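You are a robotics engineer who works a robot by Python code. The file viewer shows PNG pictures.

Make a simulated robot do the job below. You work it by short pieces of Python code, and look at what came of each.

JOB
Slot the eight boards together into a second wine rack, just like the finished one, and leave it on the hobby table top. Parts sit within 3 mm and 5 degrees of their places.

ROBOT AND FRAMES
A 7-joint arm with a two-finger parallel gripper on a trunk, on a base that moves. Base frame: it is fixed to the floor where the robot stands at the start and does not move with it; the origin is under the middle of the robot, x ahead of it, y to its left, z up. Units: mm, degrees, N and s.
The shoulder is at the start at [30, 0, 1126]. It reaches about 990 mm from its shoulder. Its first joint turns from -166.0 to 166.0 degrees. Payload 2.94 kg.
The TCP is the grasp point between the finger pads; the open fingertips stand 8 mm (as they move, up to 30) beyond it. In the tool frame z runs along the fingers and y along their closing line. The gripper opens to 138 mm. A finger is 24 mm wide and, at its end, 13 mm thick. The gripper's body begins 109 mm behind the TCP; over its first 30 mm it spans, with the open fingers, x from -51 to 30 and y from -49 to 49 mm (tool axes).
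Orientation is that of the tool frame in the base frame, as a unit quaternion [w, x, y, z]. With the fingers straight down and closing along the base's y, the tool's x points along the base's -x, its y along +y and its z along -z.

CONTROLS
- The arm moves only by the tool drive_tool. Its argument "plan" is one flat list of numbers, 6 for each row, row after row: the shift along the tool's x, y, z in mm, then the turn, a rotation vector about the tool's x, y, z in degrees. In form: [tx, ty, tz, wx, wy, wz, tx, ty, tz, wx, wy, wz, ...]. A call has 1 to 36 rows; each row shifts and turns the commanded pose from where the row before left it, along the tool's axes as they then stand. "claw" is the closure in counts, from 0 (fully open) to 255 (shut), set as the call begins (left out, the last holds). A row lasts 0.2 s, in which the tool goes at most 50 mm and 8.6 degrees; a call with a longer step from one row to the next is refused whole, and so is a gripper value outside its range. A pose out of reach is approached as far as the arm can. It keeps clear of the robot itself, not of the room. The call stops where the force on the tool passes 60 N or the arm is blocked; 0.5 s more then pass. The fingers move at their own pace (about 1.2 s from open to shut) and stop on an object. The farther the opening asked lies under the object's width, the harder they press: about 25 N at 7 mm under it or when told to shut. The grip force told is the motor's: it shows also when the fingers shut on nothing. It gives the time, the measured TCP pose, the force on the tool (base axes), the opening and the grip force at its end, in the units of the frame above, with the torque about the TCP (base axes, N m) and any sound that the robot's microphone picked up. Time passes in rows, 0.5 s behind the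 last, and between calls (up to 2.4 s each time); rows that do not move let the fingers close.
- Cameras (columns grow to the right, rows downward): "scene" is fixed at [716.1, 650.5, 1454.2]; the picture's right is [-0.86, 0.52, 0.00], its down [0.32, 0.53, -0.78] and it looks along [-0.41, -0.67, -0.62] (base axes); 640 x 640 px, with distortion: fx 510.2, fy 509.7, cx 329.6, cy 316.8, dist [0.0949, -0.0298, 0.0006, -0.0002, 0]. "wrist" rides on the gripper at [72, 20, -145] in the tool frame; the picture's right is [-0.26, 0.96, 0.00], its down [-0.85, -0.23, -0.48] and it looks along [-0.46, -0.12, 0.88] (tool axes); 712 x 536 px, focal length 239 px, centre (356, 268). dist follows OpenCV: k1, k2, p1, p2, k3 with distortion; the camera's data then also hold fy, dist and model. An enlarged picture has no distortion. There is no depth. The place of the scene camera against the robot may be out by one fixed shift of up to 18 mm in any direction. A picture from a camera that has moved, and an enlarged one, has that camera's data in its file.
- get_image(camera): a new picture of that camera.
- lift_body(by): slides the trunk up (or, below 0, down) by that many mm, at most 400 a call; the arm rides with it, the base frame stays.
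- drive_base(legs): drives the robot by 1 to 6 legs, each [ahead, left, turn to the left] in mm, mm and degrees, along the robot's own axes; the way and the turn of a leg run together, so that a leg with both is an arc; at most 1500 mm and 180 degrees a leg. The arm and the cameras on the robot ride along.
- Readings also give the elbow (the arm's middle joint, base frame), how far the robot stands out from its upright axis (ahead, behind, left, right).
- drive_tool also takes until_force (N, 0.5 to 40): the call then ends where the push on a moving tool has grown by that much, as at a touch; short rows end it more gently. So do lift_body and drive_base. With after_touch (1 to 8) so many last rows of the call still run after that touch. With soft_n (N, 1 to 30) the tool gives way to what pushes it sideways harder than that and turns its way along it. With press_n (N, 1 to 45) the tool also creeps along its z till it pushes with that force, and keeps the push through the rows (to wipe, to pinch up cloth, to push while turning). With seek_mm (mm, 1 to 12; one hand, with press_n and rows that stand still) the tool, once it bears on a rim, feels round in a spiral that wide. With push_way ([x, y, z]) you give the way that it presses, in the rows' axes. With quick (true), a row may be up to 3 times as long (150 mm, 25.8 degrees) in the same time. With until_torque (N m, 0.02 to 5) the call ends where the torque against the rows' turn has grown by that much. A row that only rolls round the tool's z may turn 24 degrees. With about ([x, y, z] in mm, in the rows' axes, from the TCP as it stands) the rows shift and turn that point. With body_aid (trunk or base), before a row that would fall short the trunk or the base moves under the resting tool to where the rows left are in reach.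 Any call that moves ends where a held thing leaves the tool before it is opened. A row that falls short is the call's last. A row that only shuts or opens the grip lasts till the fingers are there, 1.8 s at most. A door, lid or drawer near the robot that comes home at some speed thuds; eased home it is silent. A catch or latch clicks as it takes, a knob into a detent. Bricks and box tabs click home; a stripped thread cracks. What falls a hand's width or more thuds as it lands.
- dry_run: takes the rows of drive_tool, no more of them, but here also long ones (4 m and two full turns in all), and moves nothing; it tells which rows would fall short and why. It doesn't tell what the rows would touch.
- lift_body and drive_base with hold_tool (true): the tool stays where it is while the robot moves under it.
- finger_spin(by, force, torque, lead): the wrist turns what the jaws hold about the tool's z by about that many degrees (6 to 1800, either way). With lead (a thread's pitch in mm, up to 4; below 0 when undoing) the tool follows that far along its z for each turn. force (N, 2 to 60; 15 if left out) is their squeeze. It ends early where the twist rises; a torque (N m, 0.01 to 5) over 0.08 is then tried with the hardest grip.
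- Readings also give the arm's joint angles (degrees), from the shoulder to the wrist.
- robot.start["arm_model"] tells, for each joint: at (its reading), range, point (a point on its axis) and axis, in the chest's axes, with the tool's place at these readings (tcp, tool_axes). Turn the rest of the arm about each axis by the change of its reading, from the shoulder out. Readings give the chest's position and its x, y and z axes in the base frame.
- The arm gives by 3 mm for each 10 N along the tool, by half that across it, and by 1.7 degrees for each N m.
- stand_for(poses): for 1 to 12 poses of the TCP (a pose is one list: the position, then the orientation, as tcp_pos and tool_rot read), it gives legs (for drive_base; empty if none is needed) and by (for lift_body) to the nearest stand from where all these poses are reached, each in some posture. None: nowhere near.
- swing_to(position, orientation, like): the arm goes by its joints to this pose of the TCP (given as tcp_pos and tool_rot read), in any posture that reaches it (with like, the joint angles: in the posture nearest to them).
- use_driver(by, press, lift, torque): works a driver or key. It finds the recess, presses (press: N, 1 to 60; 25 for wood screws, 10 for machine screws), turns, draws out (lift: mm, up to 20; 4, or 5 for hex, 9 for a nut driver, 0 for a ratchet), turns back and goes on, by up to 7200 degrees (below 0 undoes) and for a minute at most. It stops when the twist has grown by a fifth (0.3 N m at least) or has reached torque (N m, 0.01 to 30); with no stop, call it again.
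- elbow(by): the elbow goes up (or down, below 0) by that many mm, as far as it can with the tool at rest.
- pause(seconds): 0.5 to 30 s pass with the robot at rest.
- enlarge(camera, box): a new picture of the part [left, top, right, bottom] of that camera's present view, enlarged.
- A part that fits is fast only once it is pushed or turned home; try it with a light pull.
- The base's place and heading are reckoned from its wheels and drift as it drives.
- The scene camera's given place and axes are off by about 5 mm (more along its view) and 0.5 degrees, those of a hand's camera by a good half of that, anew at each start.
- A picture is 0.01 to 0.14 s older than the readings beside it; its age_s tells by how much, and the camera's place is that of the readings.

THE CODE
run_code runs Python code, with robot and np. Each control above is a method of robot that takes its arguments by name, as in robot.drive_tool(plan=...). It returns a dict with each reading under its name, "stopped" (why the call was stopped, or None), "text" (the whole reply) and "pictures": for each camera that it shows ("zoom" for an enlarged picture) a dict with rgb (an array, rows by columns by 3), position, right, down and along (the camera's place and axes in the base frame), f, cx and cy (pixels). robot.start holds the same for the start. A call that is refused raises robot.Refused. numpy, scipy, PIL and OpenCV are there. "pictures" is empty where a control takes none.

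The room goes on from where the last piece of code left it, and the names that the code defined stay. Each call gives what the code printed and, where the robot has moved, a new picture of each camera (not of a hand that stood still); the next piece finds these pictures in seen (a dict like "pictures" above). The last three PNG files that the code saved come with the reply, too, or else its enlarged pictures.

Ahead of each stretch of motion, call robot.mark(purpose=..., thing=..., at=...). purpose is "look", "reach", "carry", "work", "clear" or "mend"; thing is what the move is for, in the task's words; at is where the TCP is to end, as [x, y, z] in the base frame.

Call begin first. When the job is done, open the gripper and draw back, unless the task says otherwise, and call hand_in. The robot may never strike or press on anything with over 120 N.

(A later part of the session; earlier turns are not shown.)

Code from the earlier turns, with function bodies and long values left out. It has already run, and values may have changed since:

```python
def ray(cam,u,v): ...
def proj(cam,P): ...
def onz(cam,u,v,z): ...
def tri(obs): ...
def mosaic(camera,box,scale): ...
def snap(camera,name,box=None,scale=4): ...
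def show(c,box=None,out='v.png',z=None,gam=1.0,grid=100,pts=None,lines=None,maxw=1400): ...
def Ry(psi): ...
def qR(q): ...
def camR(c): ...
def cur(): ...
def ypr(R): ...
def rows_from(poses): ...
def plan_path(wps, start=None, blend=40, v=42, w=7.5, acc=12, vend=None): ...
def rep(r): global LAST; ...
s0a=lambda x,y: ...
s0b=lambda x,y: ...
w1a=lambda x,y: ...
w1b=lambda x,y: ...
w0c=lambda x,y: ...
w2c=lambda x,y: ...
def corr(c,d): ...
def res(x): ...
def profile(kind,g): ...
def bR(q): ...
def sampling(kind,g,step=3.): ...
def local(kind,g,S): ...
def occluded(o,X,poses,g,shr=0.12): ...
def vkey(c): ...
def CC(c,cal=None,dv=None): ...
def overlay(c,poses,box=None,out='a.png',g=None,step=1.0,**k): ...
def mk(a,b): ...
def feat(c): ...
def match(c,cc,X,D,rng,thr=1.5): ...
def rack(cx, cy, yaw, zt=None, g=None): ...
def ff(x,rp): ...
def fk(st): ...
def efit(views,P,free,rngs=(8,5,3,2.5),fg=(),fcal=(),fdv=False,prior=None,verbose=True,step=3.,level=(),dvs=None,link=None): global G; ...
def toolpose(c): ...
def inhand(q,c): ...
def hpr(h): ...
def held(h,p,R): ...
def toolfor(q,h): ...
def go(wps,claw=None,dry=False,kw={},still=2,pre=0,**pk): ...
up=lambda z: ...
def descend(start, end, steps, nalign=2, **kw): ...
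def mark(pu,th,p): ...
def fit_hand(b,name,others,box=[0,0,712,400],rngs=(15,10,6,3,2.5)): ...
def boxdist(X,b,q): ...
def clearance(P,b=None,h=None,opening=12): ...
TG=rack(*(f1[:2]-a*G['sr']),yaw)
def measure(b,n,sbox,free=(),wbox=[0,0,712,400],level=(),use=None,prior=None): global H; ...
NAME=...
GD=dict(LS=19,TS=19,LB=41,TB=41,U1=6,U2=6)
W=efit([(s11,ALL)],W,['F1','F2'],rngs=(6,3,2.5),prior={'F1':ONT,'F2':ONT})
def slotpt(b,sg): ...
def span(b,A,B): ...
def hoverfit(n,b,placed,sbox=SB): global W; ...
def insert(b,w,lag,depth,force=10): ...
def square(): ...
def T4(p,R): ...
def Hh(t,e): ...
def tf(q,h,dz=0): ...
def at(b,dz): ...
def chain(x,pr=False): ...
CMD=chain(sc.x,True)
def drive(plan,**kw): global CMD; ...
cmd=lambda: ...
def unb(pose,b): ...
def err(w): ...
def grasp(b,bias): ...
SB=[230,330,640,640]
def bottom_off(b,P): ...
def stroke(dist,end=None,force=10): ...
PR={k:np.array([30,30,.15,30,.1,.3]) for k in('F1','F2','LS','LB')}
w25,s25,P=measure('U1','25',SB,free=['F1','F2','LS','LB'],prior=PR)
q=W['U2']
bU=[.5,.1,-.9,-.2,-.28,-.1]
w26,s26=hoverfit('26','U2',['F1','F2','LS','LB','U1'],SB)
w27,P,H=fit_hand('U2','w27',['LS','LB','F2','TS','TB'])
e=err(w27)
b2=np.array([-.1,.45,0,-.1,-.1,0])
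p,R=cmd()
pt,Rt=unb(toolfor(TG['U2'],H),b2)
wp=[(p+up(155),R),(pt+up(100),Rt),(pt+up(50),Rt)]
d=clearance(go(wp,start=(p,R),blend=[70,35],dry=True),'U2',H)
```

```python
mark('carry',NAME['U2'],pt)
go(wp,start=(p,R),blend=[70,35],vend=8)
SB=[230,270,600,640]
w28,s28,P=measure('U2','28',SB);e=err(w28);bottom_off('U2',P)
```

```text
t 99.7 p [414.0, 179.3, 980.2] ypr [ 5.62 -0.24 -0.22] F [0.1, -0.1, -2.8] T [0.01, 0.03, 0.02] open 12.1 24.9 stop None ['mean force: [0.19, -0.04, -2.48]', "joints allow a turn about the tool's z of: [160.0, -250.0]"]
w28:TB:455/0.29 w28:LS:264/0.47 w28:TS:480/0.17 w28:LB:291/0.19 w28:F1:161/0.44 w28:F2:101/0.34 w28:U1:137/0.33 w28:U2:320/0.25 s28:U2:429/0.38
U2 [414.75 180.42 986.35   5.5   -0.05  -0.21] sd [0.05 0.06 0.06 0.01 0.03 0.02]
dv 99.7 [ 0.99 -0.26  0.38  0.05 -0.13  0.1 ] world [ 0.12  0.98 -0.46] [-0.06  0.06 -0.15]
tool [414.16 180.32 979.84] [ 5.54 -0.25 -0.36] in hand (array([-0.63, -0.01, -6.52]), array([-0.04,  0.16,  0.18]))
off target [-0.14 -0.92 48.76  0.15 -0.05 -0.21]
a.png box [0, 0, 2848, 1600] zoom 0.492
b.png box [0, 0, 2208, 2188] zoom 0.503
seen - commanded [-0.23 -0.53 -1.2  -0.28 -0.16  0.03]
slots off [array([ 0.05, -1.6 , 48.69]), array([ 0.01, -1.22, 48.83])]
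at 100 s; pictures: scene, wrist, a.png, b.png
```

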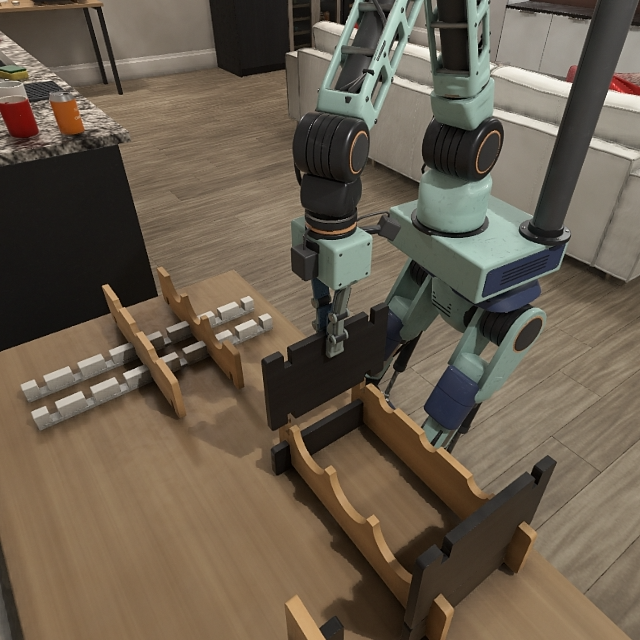

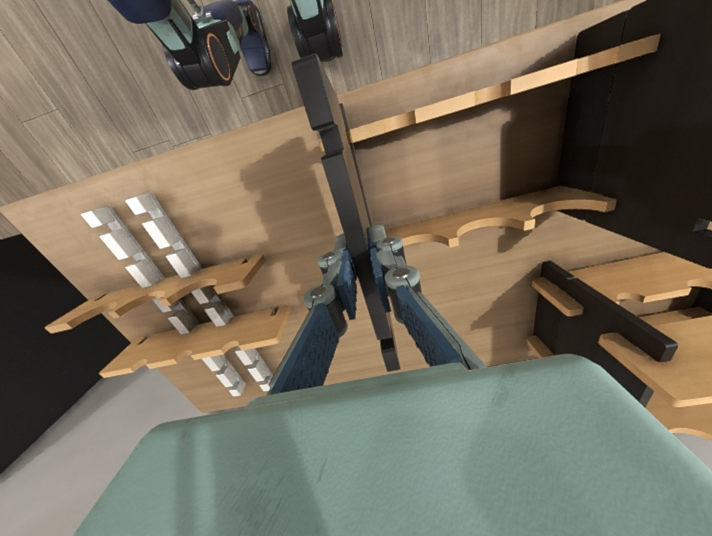

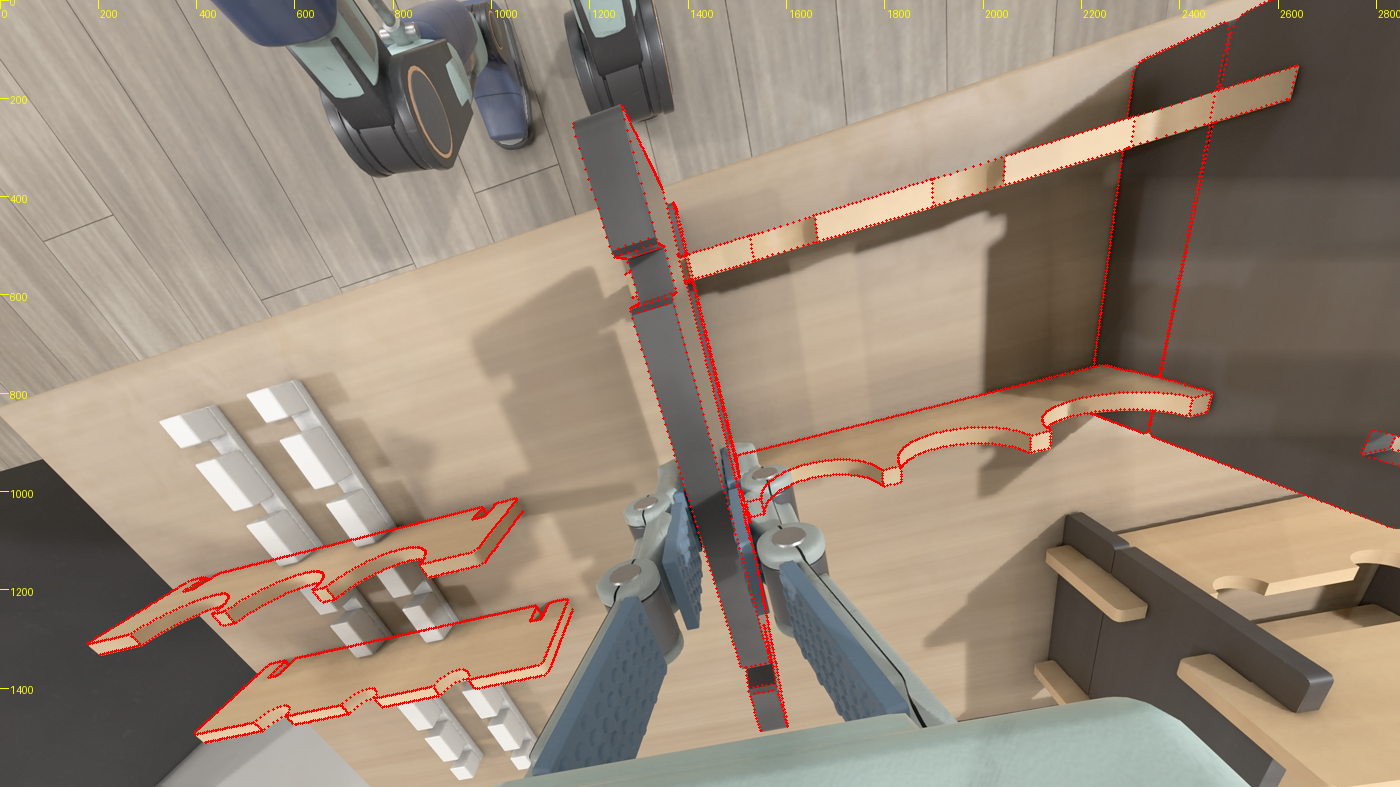

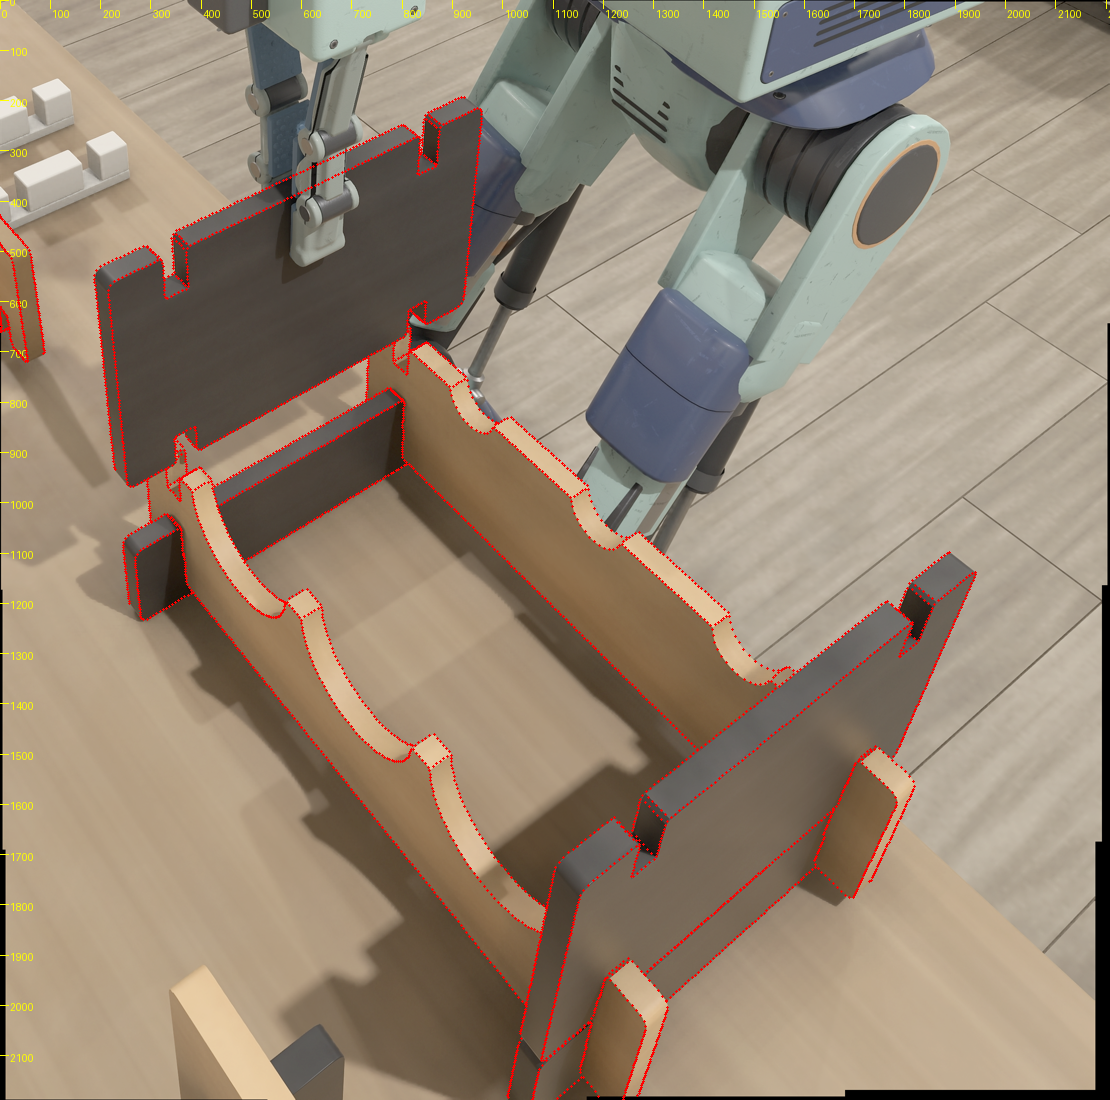

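```python
bb=.45*b2+.55*e;bb[5]=-.1
r=descend(cmd(),unb(toolfor(TG['U2'],H),bb),[2.2,2.2,2.2,0])
w29,s29,P=measure('U2','29',SB);e=err(w29);o=bottom_off('U2',P)
```

```text
t 100.7 p [415.0, 179.8, 973.0] ypr [ 5.62 -0.24 -0.22] F [0.5, -0.2, -2.4] T [0.0, -0.03, 0.0] open 12.1 25.1 stop None ["joints allow a turn about the tool's z of: [160.0, -240.0]"]
w29:TB:457/0.28 w29:LS:266/0.48 w29:TS:481/0.17 w29:LB:294/0.2 w29:F1:161/0.41 w29:F2:95/0.29 w29:U1:122/0.34 w29:U2:322/0.24 s29:U2:443/0.39
U2 [415.46 181.62 979.67   5.5   -0.06  -0.22] sd [0.04 0.05 0.06 0.01 0.03 0.02]
dv 100.7 [-0.47 -0.19  0.29  0.03 -0.07  0.01] world [-0.11 -0.46 -0.35] [-0.05  0.04 -0.05]
tool [414.86 181.52 973.22] [ 5.53 -0.22 -0.38] in hand (array([-0.63, -0.01, -6.44]), array([-0.04,  0.13,  0.18]))
off target [ 0.57  0.28 42.08  0.15 -0.06 -0.22]
a.png box [0, 0, 2848, 1600] zoom 0.492
b.png box [0, 0, 2208, 2188] zoom 0.503
seen - commanded [ 0.4   0.17 -1.21 -0.42 -0.18  0.04]
slots off [array([ 0.78, -0.43, 42.  ]), array([ 0.75, -0.05, 42.16])]
at 101 s; pictures: scene, wrist, a.png, b.png
```

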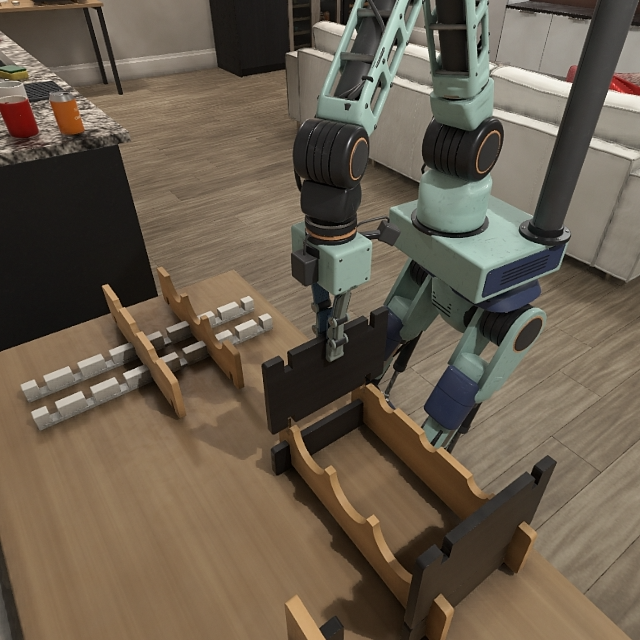

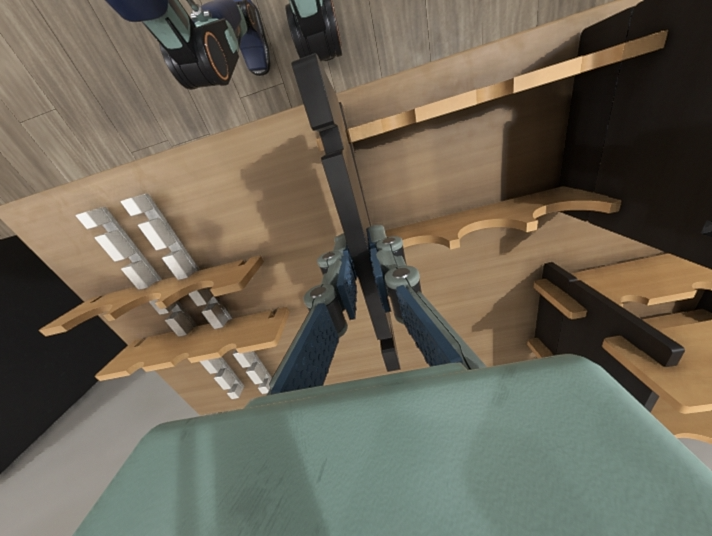

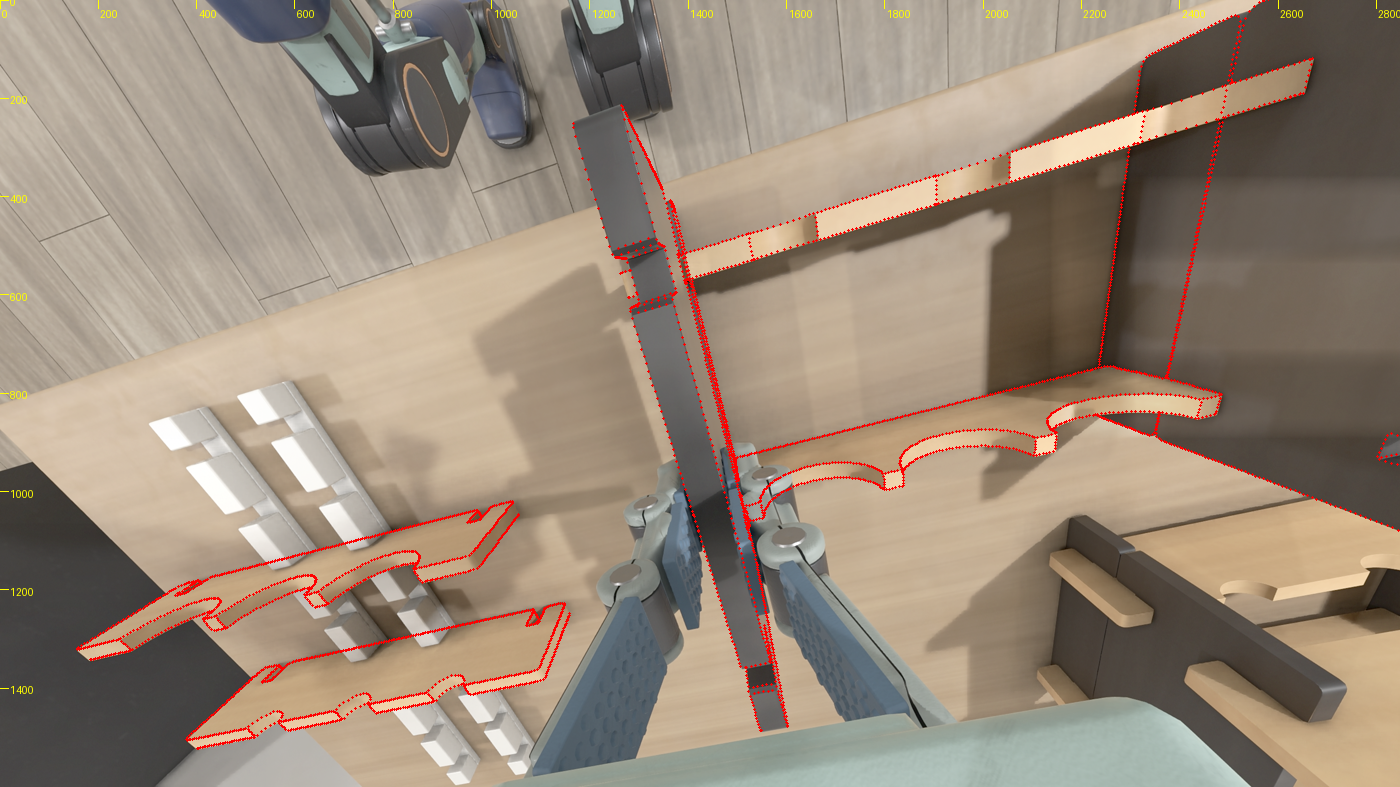

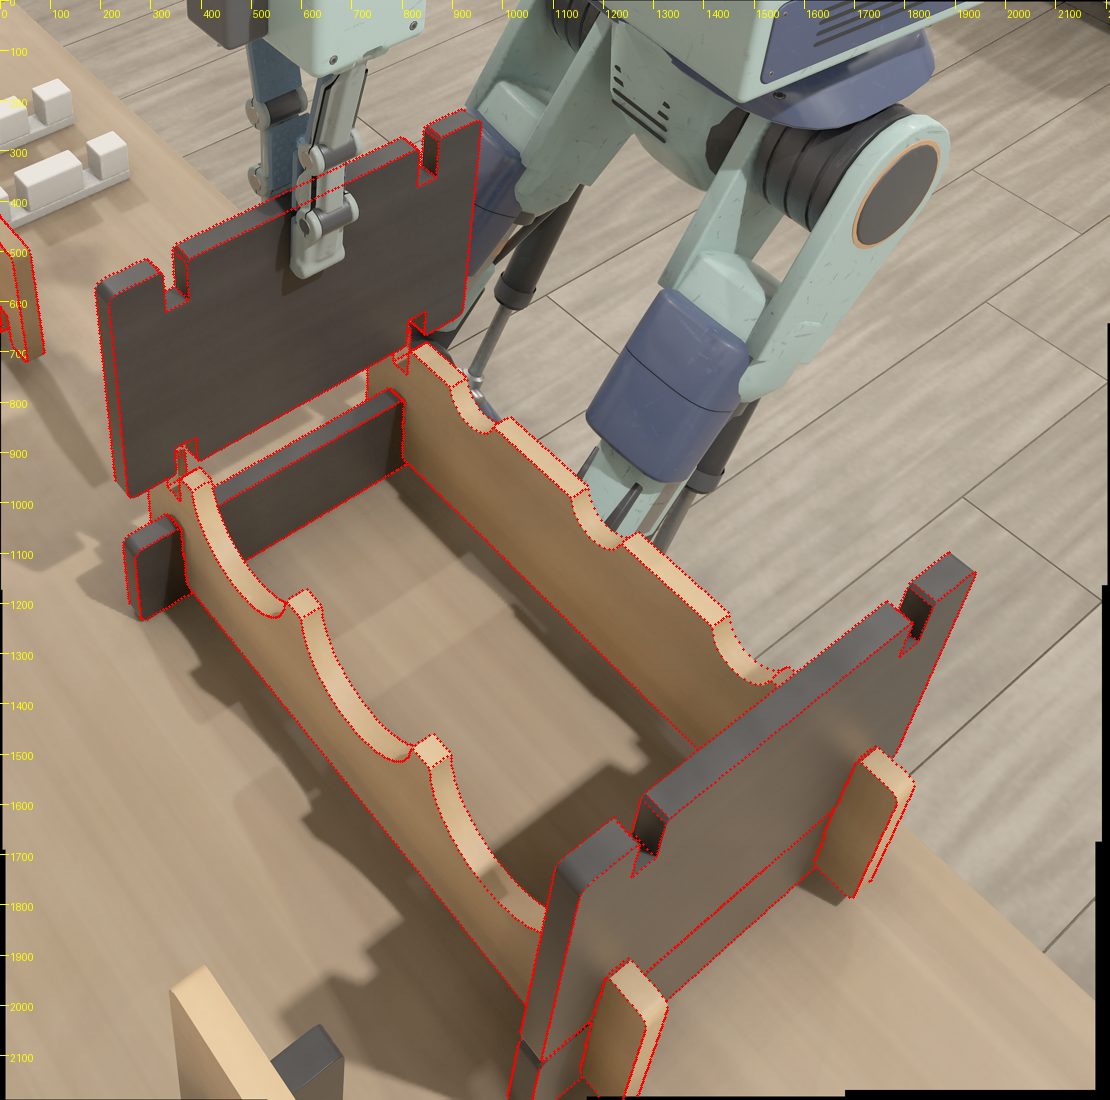

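```python
p,R=cmd()
r=stroke(P['U2'][2]-TG['U2'][2],(p+[-.8,0,0],R))
PR={k:np.array([30,30,.15,30,.1,.3]) for k in('F1','F2','LS','LB','U1')}
w30,s30,P=measure('U2','30',SB,free=['F1','F2','LS','LB','U1'],prior=PR);e=err(w30)
W.update({k:P[k] for k in('LS','LB','F1','F2','U1','U2')});square()
```

```text
t 104.5 p [413.6, 180.6, 931.7] ypr [ 5.27 -0.24 -0.22] F [0.3, 0.4, 1.2] T [-0.01, 0.06, -0.08] open 12.1 25.1 stop stopped in row 16: the force on the tool changed by as much as was asked; the commanded pose now lies on the row's line, as far along as the tool got ["joints allow a turn about the tool's z of: [210.0, -240.0]", "stopped in row 16: the force on the tool changed by as much as was asked; the commanded pose now lies on the row's line, as far along as the tool got"]
w30:TB:451/0.33 w30:LS:240/0.4 w30:TS:462/0.15 w30:LB:294/0.14 w30:F1:144/0.42 w30:F2:67/0.55 w30:U1:94/0.24 w30:U2:296/0.26 s30:F1:125/0.46 s30:F2:151/0.27 s30:LS:395/0.09 s30:LB:389/0.15 s30:U1:420/0.28 s30:U2:373/0.47
U2 [414.47 181.22 937.86   5.29  -0.02   0.03] sd [0.05 0.06 0.08 0.02 0.04 0.03]
F1 [387.05 480.58 797.91   5.14  -0.09   0.05] sd [0.1  0.06 0.09 0.04 0.06 0.07]
F2 [415.07 181.27 797.55   5.18   0.13  -0.11] sd [0.09 0.11 0.13 0.06 0.08 0.1 ]
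LS [326.09 324.21 837.84  95.24  -0.     0.09] sd [0.04 0.04 0.07 0.02 0.03 0.04]
LB [475.65 337.73 837.69  95.23  -0.01   0.02] sd [0.04 0.04 0.07 0.01 0.03 0.03]
U1 [386.97 480.54 937.77   5.04   0.04   0.02] sd [0.06 0.04 0.08 0.01 0.03 0.02]
dv 104.5 [ 1.51 -0.25  0.79 -0.03 -0.07 -0.16] world [ 0.42  1.46 -0.81] [-0.14 -0.    0.1 ]
tool [413.85 181.27 931.4 ] [ 5.41 -0.19 -0.34] in hand (array([-0.62, -0.15, -6.46]), array([-0.13,  0.13,  0.39]))
off target [-0.43 -0.12  0.27 -0.06 -0.02  0.03]
a.png box [0, 0, 2848, 1600] zoom 0.492
b.png box [0, 0, 2208, 2188] zoom 0.503
seen - commanded [ 0.19 -0.08 -0.7  -0.38 -0.15 -0.08]
rail offset -0.18 feet skew -0.09 -0.06 F2 in F1 [   1.07 -300.61   -0.08]
at 104 s; pictures: scene, wrist, a.png, b.png
```

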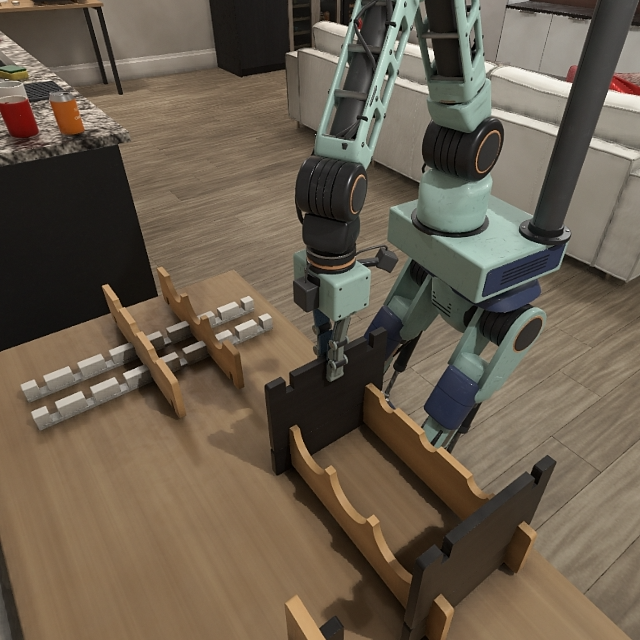

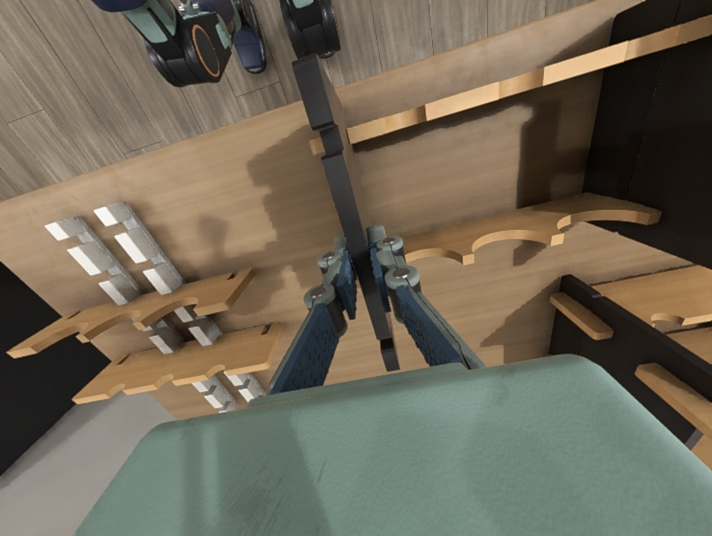

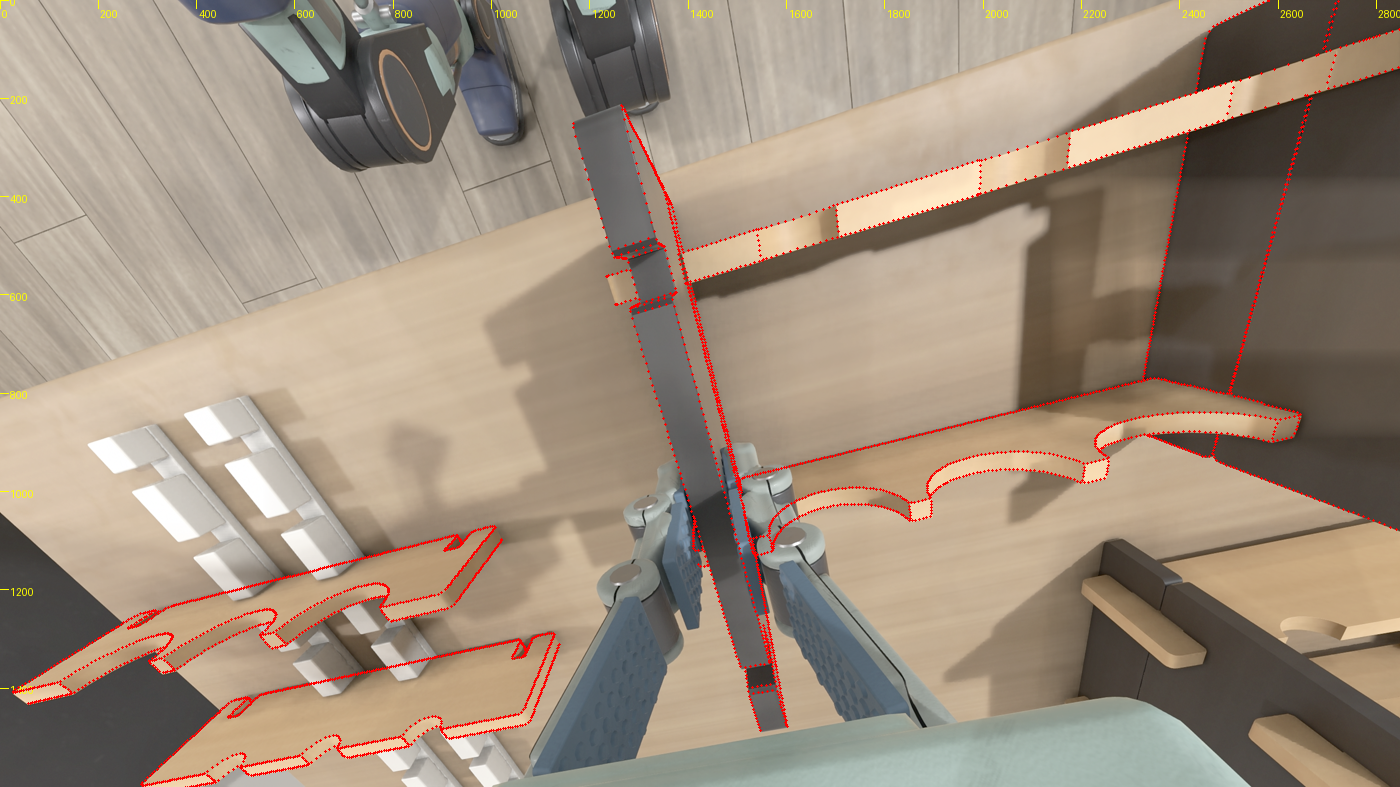

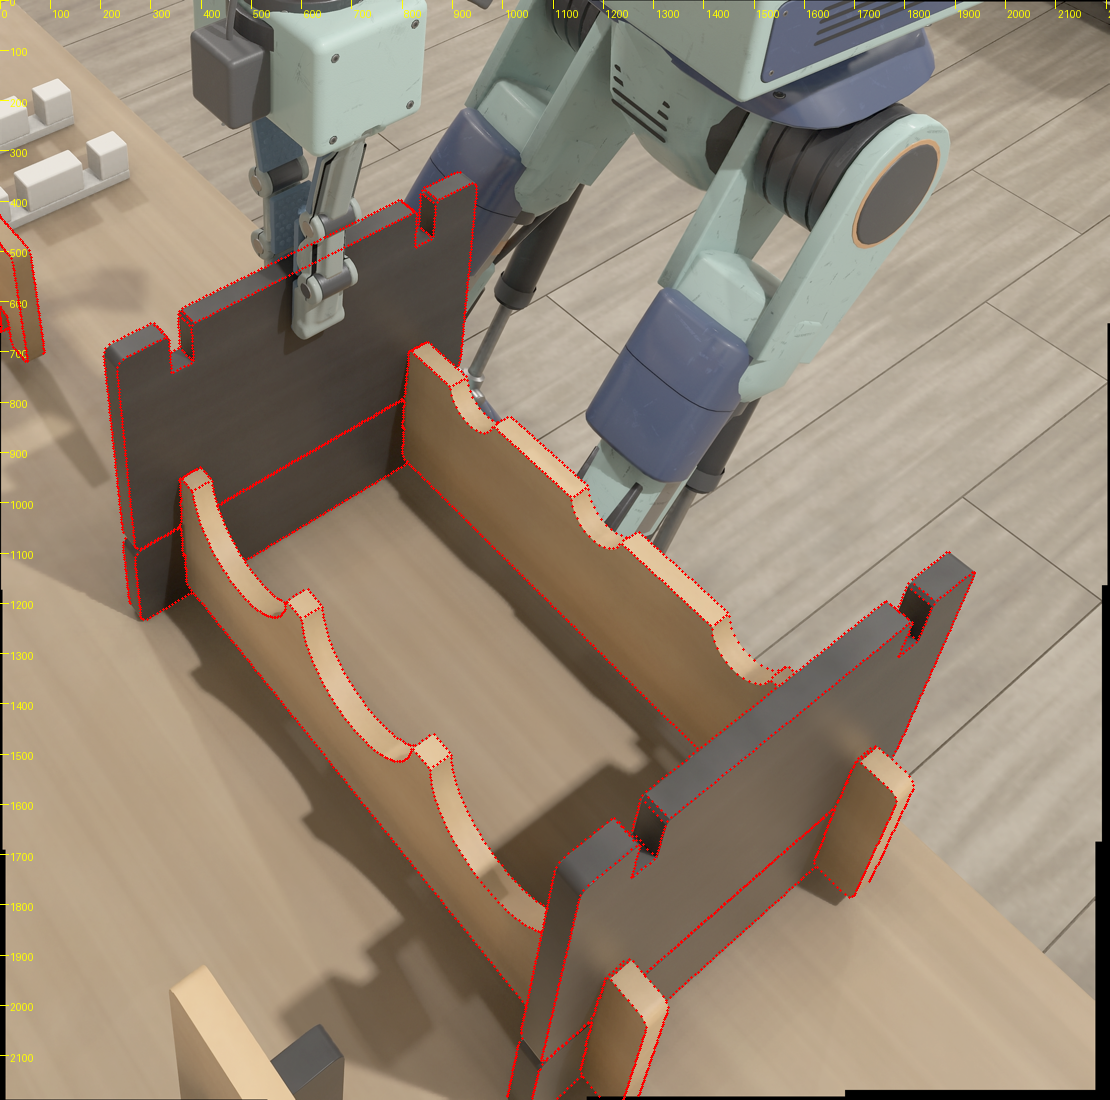

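```python
p,R=cmd();q=W['TS'];bT=[.5,-.3,-.6,-.05,-.23,-.1]
wp=[(p+up(80),R),unb((q[:3]+up(140),Ry(q[3])),bT),unb((q[:3]+up(45),Ry(q[3])),bT)]
d=clearance(go(wp,start=(p,R),blend=[36,60],dry=True),opening=36);assert min(d.values())>10
mark('clear',NAME['U2'],p)
drive([0.]*6,claw=190)
mark('reach',NAME['TS'],q[:3]-up(GD['TS']))
go(wp,start=(p,R),blend=[36,60],vend=9)
w31,s31=hoverfit('31','TS',['F1','F2','LS','LB','U1','U2'],[230,310,600,640]);e=err(w31);square()
```

```text
21 every row is in reach
19 rows; clearance {'TB': 80.1, 'LS': 84.0, 'TS': 19.3, 'LB': 85.3, 'F1': 283.2, 'F2': 105.2, 'U1': 251.3, 'U2': 11.7, 'ref': 281.0}
t 105.0 p [413.6, 180.6, 931.6] ypr [ 5.27 -0.13 -0.22] F [-0.9, -0.5, -1.0] T [-0.01, -0.01, 0.01] open 35.6 0.0 stop None ['mean force: [0.25, 0.23, -0.11]', "joints allow a turn about the tool's z of: [210.0, -240.0]"]
t 109.5 p [627.4, -170.1, 882.6] ypr [95.35  0.07 -0.25] F [-0.8, -0.2, -1.0] T [-0.03, -0.01, -0.02] open 35.6 0.0 stop None ['mean force: [0.22, 0.03, -0.17]', "joints allow a turn about the tool's z of: [310.0, -90.0]"]
s31:F1:123/0.25 s31:F2:150/0.27 s31:LS:394/0.11 s31:LB:386/0.13 s31:U1:419/0.28 s31:U2:393/0.38
F1 [387.32 480.52 797.92   5.19  -0.09   0.22] sd [0.19 0.07 0.1  0.05 0.1  0.08]
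F2 [415.06 181.31 797.54   5.16   0.13  -0.1 ] sd [0.09 0.12 0.1  0.07 0.09 0.11]
LS [326.03 324.19 837.8   95.22  -0.03   0.06] sd [0.07 0.05 0.09 0.03 0.04 0.04]
LB [475.65 337.74 837.68  95.25   0.04   0.04] sd [0.05 0.05 0.09 0.02 0.05 0.04]
U1 [386.98 480.56 937.78   5.05   0.02   0.02] sd [0.07 0.04 0.1  0.01 0.04 0.02]
U2 [414.47 181.49 937.91   5.29   0.01  -0.12] sd [0.07 0.1  0.1  0.04 0.04 0.05]
w31:TB:372/0.24 w31:TS:417/0.26
dv 109.5 [ 0.51 -0.92  0.05 -0.09 -0.   -0.09] world [-0.64 -0.68 -0.48] [ 0.08 -0.06  0.08]
tool [ 627.8  -169.24  881.62] [95.42 -0.09 -0.17] board [ 629.12 -169.14  835.68   95.33    0.     -0.01]
a.png box [0, 0, 2848, 1600] zoom 0.492
b.png box [0, 0, 2209, 1949] zoom 0.564
seen - commanded [-0.83 -0.4   0.34 -0.22 -0.32 -0.01]
rail offset -0.16 feet skew -0.04 -0.08 F2 in F1 [   0.54 -300.49    0.78]
at 110 s; pictures: scene, wrist, a.png, b.png
```

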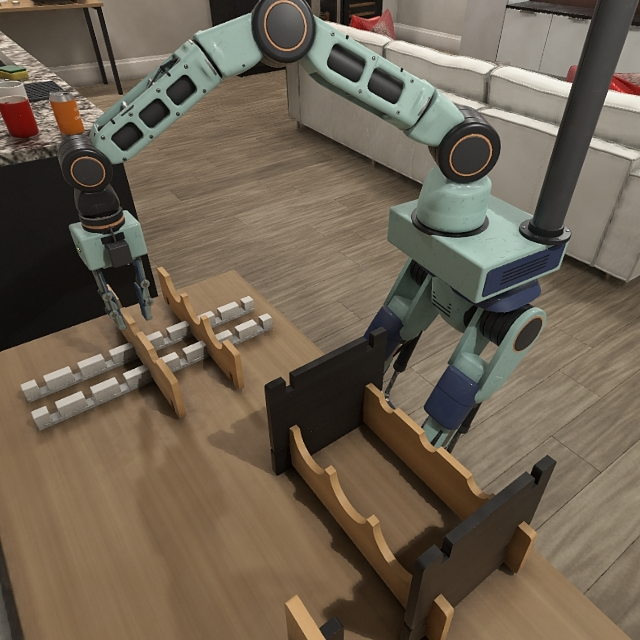

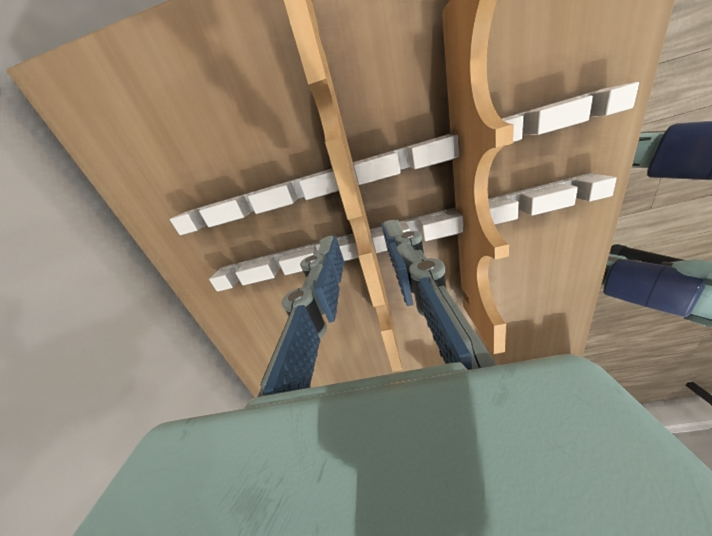

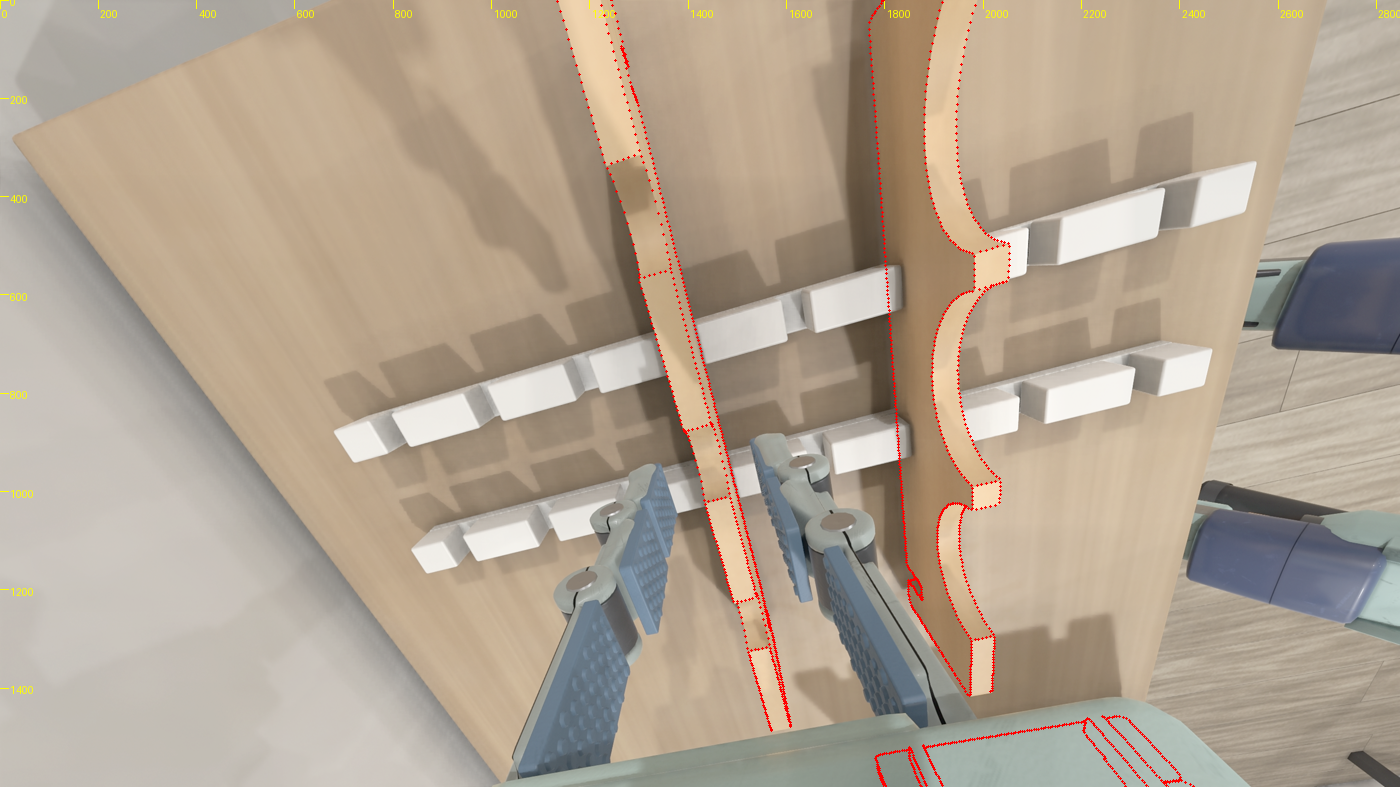

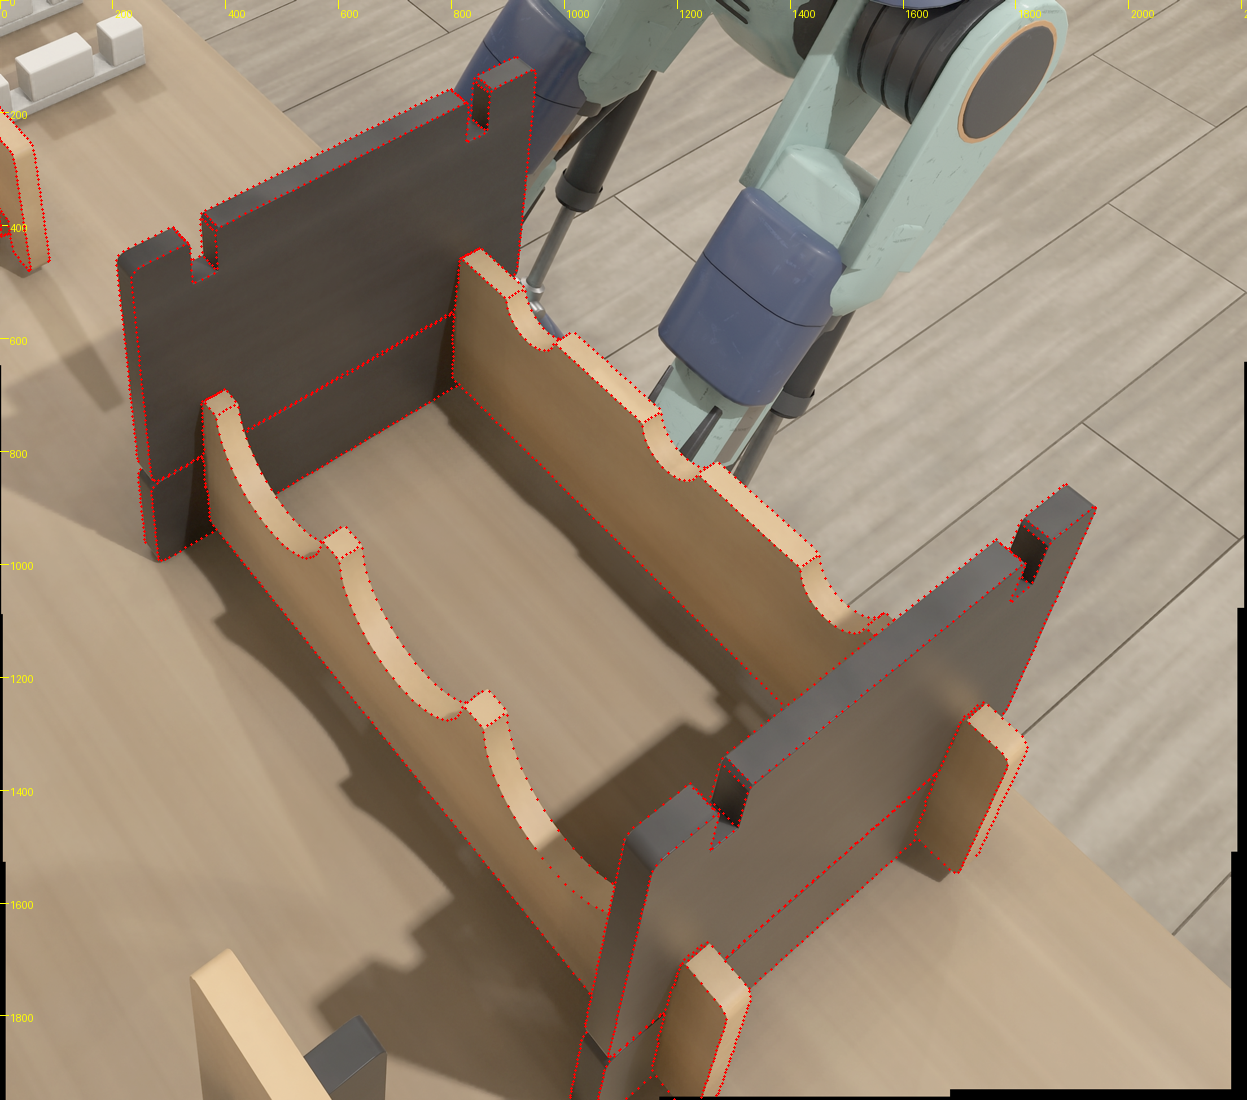

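```python
grasp('TS',.2*e+.8*np.array(bT))
w32,P,H=fit_hand('TS','w32',['TB'],[200,0,712,400]);e=err(w32)
overlay(w32,P,None,'a.png',gam=.8,step=2,grid=200)
TG['TS']=span('TS',slotpt('U2',-1),slotpt('U1',-1))
b3=np.array([-.1,.5,-.5,0,-.12,-.03])
p,R=cmd();pt,Rt=unb(toolfor(TG['TS'],H),b3)
wp=[(p+up(230),R),(pt+up(112),Rt),(pt+up(61),Rt)]
d=clearance(go(wp,start=(p,R),blend=[120,35],dry=True),'TS',H)
```

```text
t 111.0 p [630.0, -171.2, 817.0] ypr [95.35  0.07 -0.25] F [0.0, -0.3, -0.7] T [-0.01, -0.01, -0.03] open 35.6 0.0 stop None ["joints allow a turn about the tool's z of: [310.0, -90.0]"]
t 111.7 p [630.0, -171.2, 817.0] ypr [95.35  0.07 -0.25] F [-0.2, 0.1, 0.7] T [0.03, 0.01, -0.01] open 12.0 24.5 stop None ['mean force: [0.19, 0.05, 0.1]', "joints allow a turn about the tool's z of: [310.0, -90.0]"]
w32:TS:257/0.25 w32:TB:278/0.27
TS [ 630.23 -169.08  836.16   95.36    0.1     0.49] sd [0.11 0.1  0.16 0.03 0.12 0.06]
dv 111.7 [ 0.01 -2.16 -0.54  0.09 -0.01 -0.09] world [-0.38 -2.13 -0.54] [-0.09 -0.04  0.07]
tool [ 630.01 -170.9   817.05] [95.43 -0.08 -0.25] in hand (array([ -1.71,  -0.41, -19.12]), array([-0.07, -0.16,  0.55]))
seen - commanded [ 1.12 -2.08 -0.04 -0.33 -0.32  0.02]
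a.png box [0, 0, 2048, 1600] zoom 0.684
slots apart 300.640199777494 dz -0.11290704378461669 target [325.88 324.25 977.59  95.25   0.     0.  ]
25 every row is in reach
23 rows; clearance {'TB': 79.0, 'LS': 111.1, 'LB': 147.0, 'F1': 151.2, 'F2': 151.2, 'U1': 11.2, 'U2': 11.1, 'ref': 227.5}
at 112 s; pictures: scene, wrist, a.png
```

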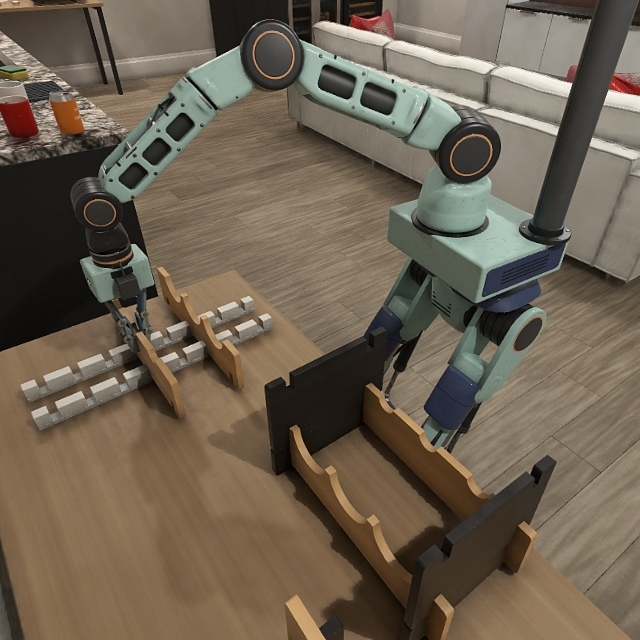

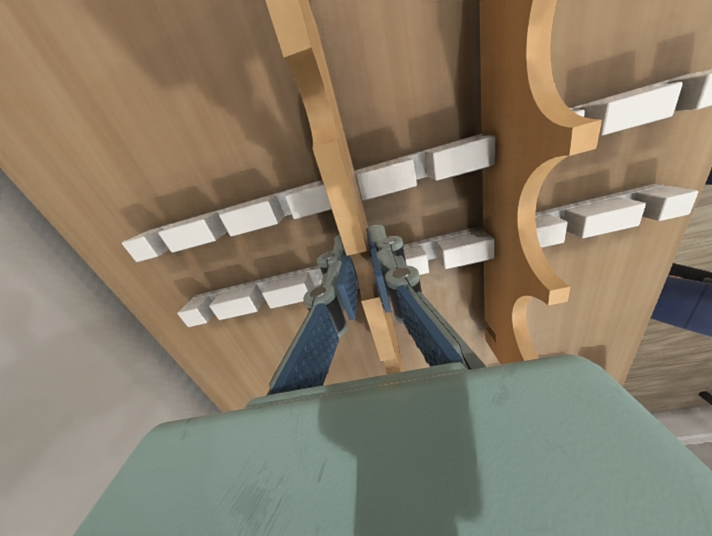

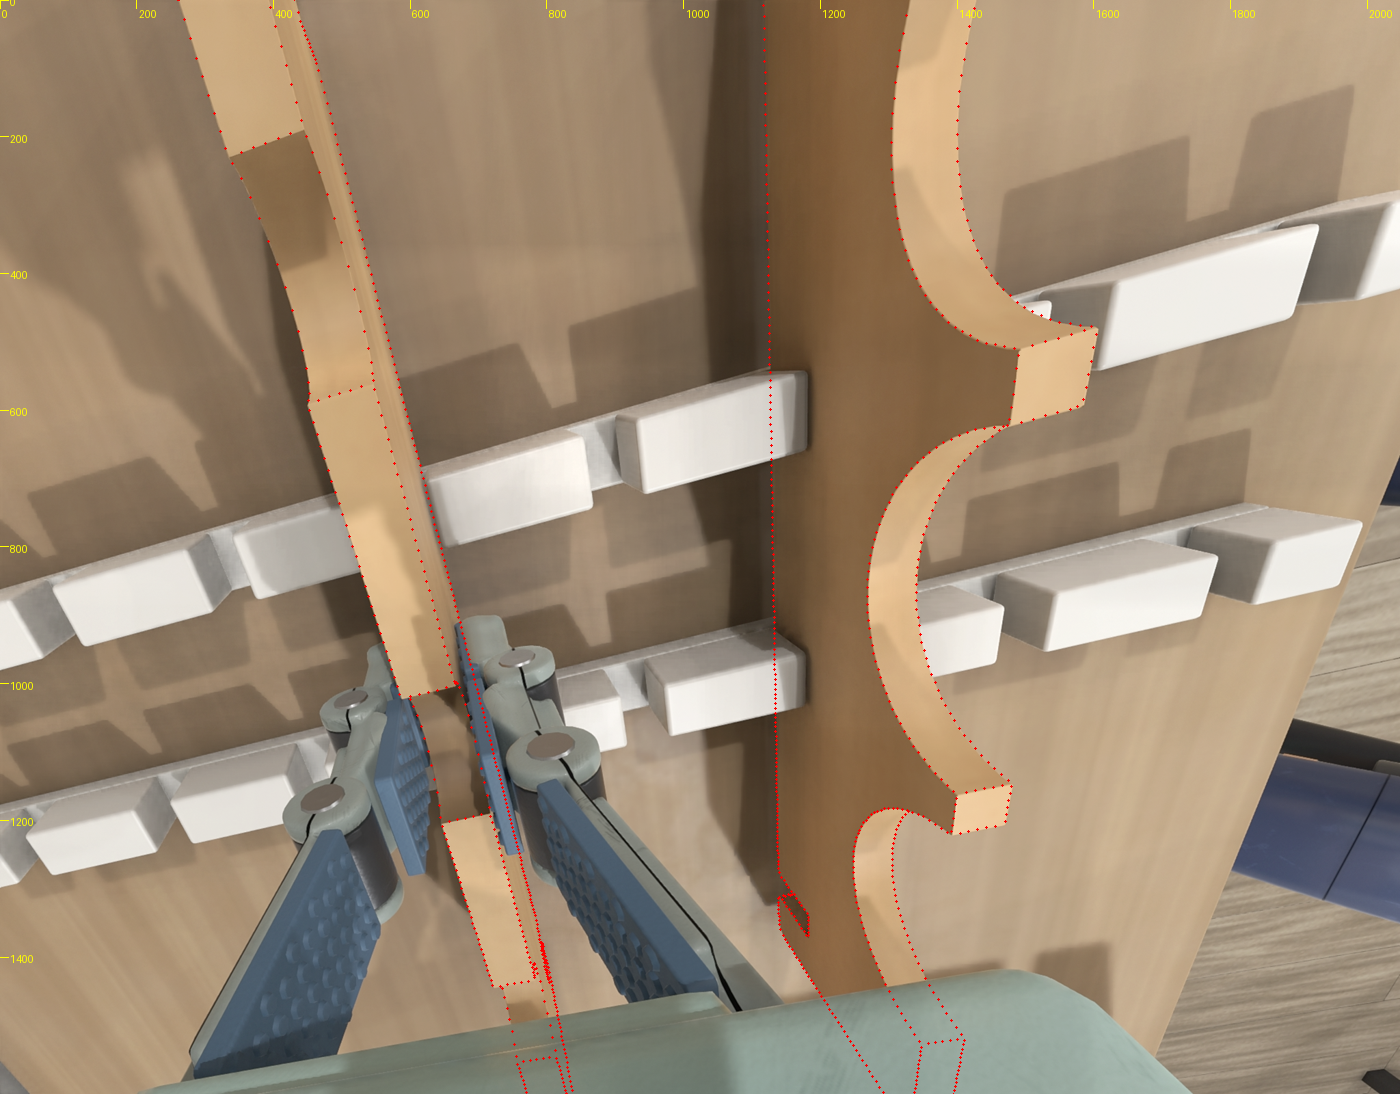

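```python
d=clearance(plan_path(wp,start=(p,R),blend=[120,35],vend=8)[:-4],'TS',H);assert min(d.values())>25
mark('carry',NAME['TS'],pt)
go(wp,start=(p,R),blend=[120,35],vend=8)
SB=[250,250,640,640]
w33,s33,P=measure('TS','33',SB);e=err(w33);o=bottom_off('TS',P)
```

```text
20 rows; clearance {'TB': 79.0, 'LS': 160.3, 'LB': 147.1, 'F1': 200.5, 'F2': 187.8, 'U1': 60.6, 'U2': 47.4, 'ref': 227.4}
t 117.0 p [325.2, 320.7, 1018.7] ypr [95.27 -0.41 -0.06] F [-0.3, -0.1, -2.7] T [0.0, 0.0, 0.02] open 12.0 24.6 stop None ['mean force: [0.07, -0.05, -3.2]', "joints allow a turn about the tool's z of: [220.0, -180.0]"]
w33:LS:164/0.12 w33:TS:243/0.36 w33:LB:365/0.19 w33:F1:50/0.62 w33:F2:108/0.54 w33:U1:188/0.41 w33:U2:322/0.26 s33:TS:421/0.12
TS [ 325.26  323.78 1038.63   95.29   -0.1     0.09] sd [0.06 0.04 0.07 0.01 0.02 0.03]
dv 117.0 [ 0.73  0.25  1.29  0.06  0.03 -0.05] world [-0.57  0.94 -1.02] [-0.06  0.01  0.06]
tool [ 325.17  322.05 1019.44] [95.31 -0.51 -0.05] in hand (array([ -1.68,  -0.42, -19.19]), array([-0.02, -0.2 ,  0.59]))
off target [-0.62 -0.47 61.04  0.04 -0.1   0.09]
a.png box [0, 0, 2848, 1600] zoom 0.492
b.png box [0, 0, 2319, 2313] zoom 0.476
seen - commanded [-0.74  0.08 -0.54  0.06 -0.07 -0.04]
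slots off [array([-0.67, -0.32, 60.78]), array([-0.87, -0.34, 61.3 ])]
at 117 s; pictures: scene, wrist, a.png, b.png
```

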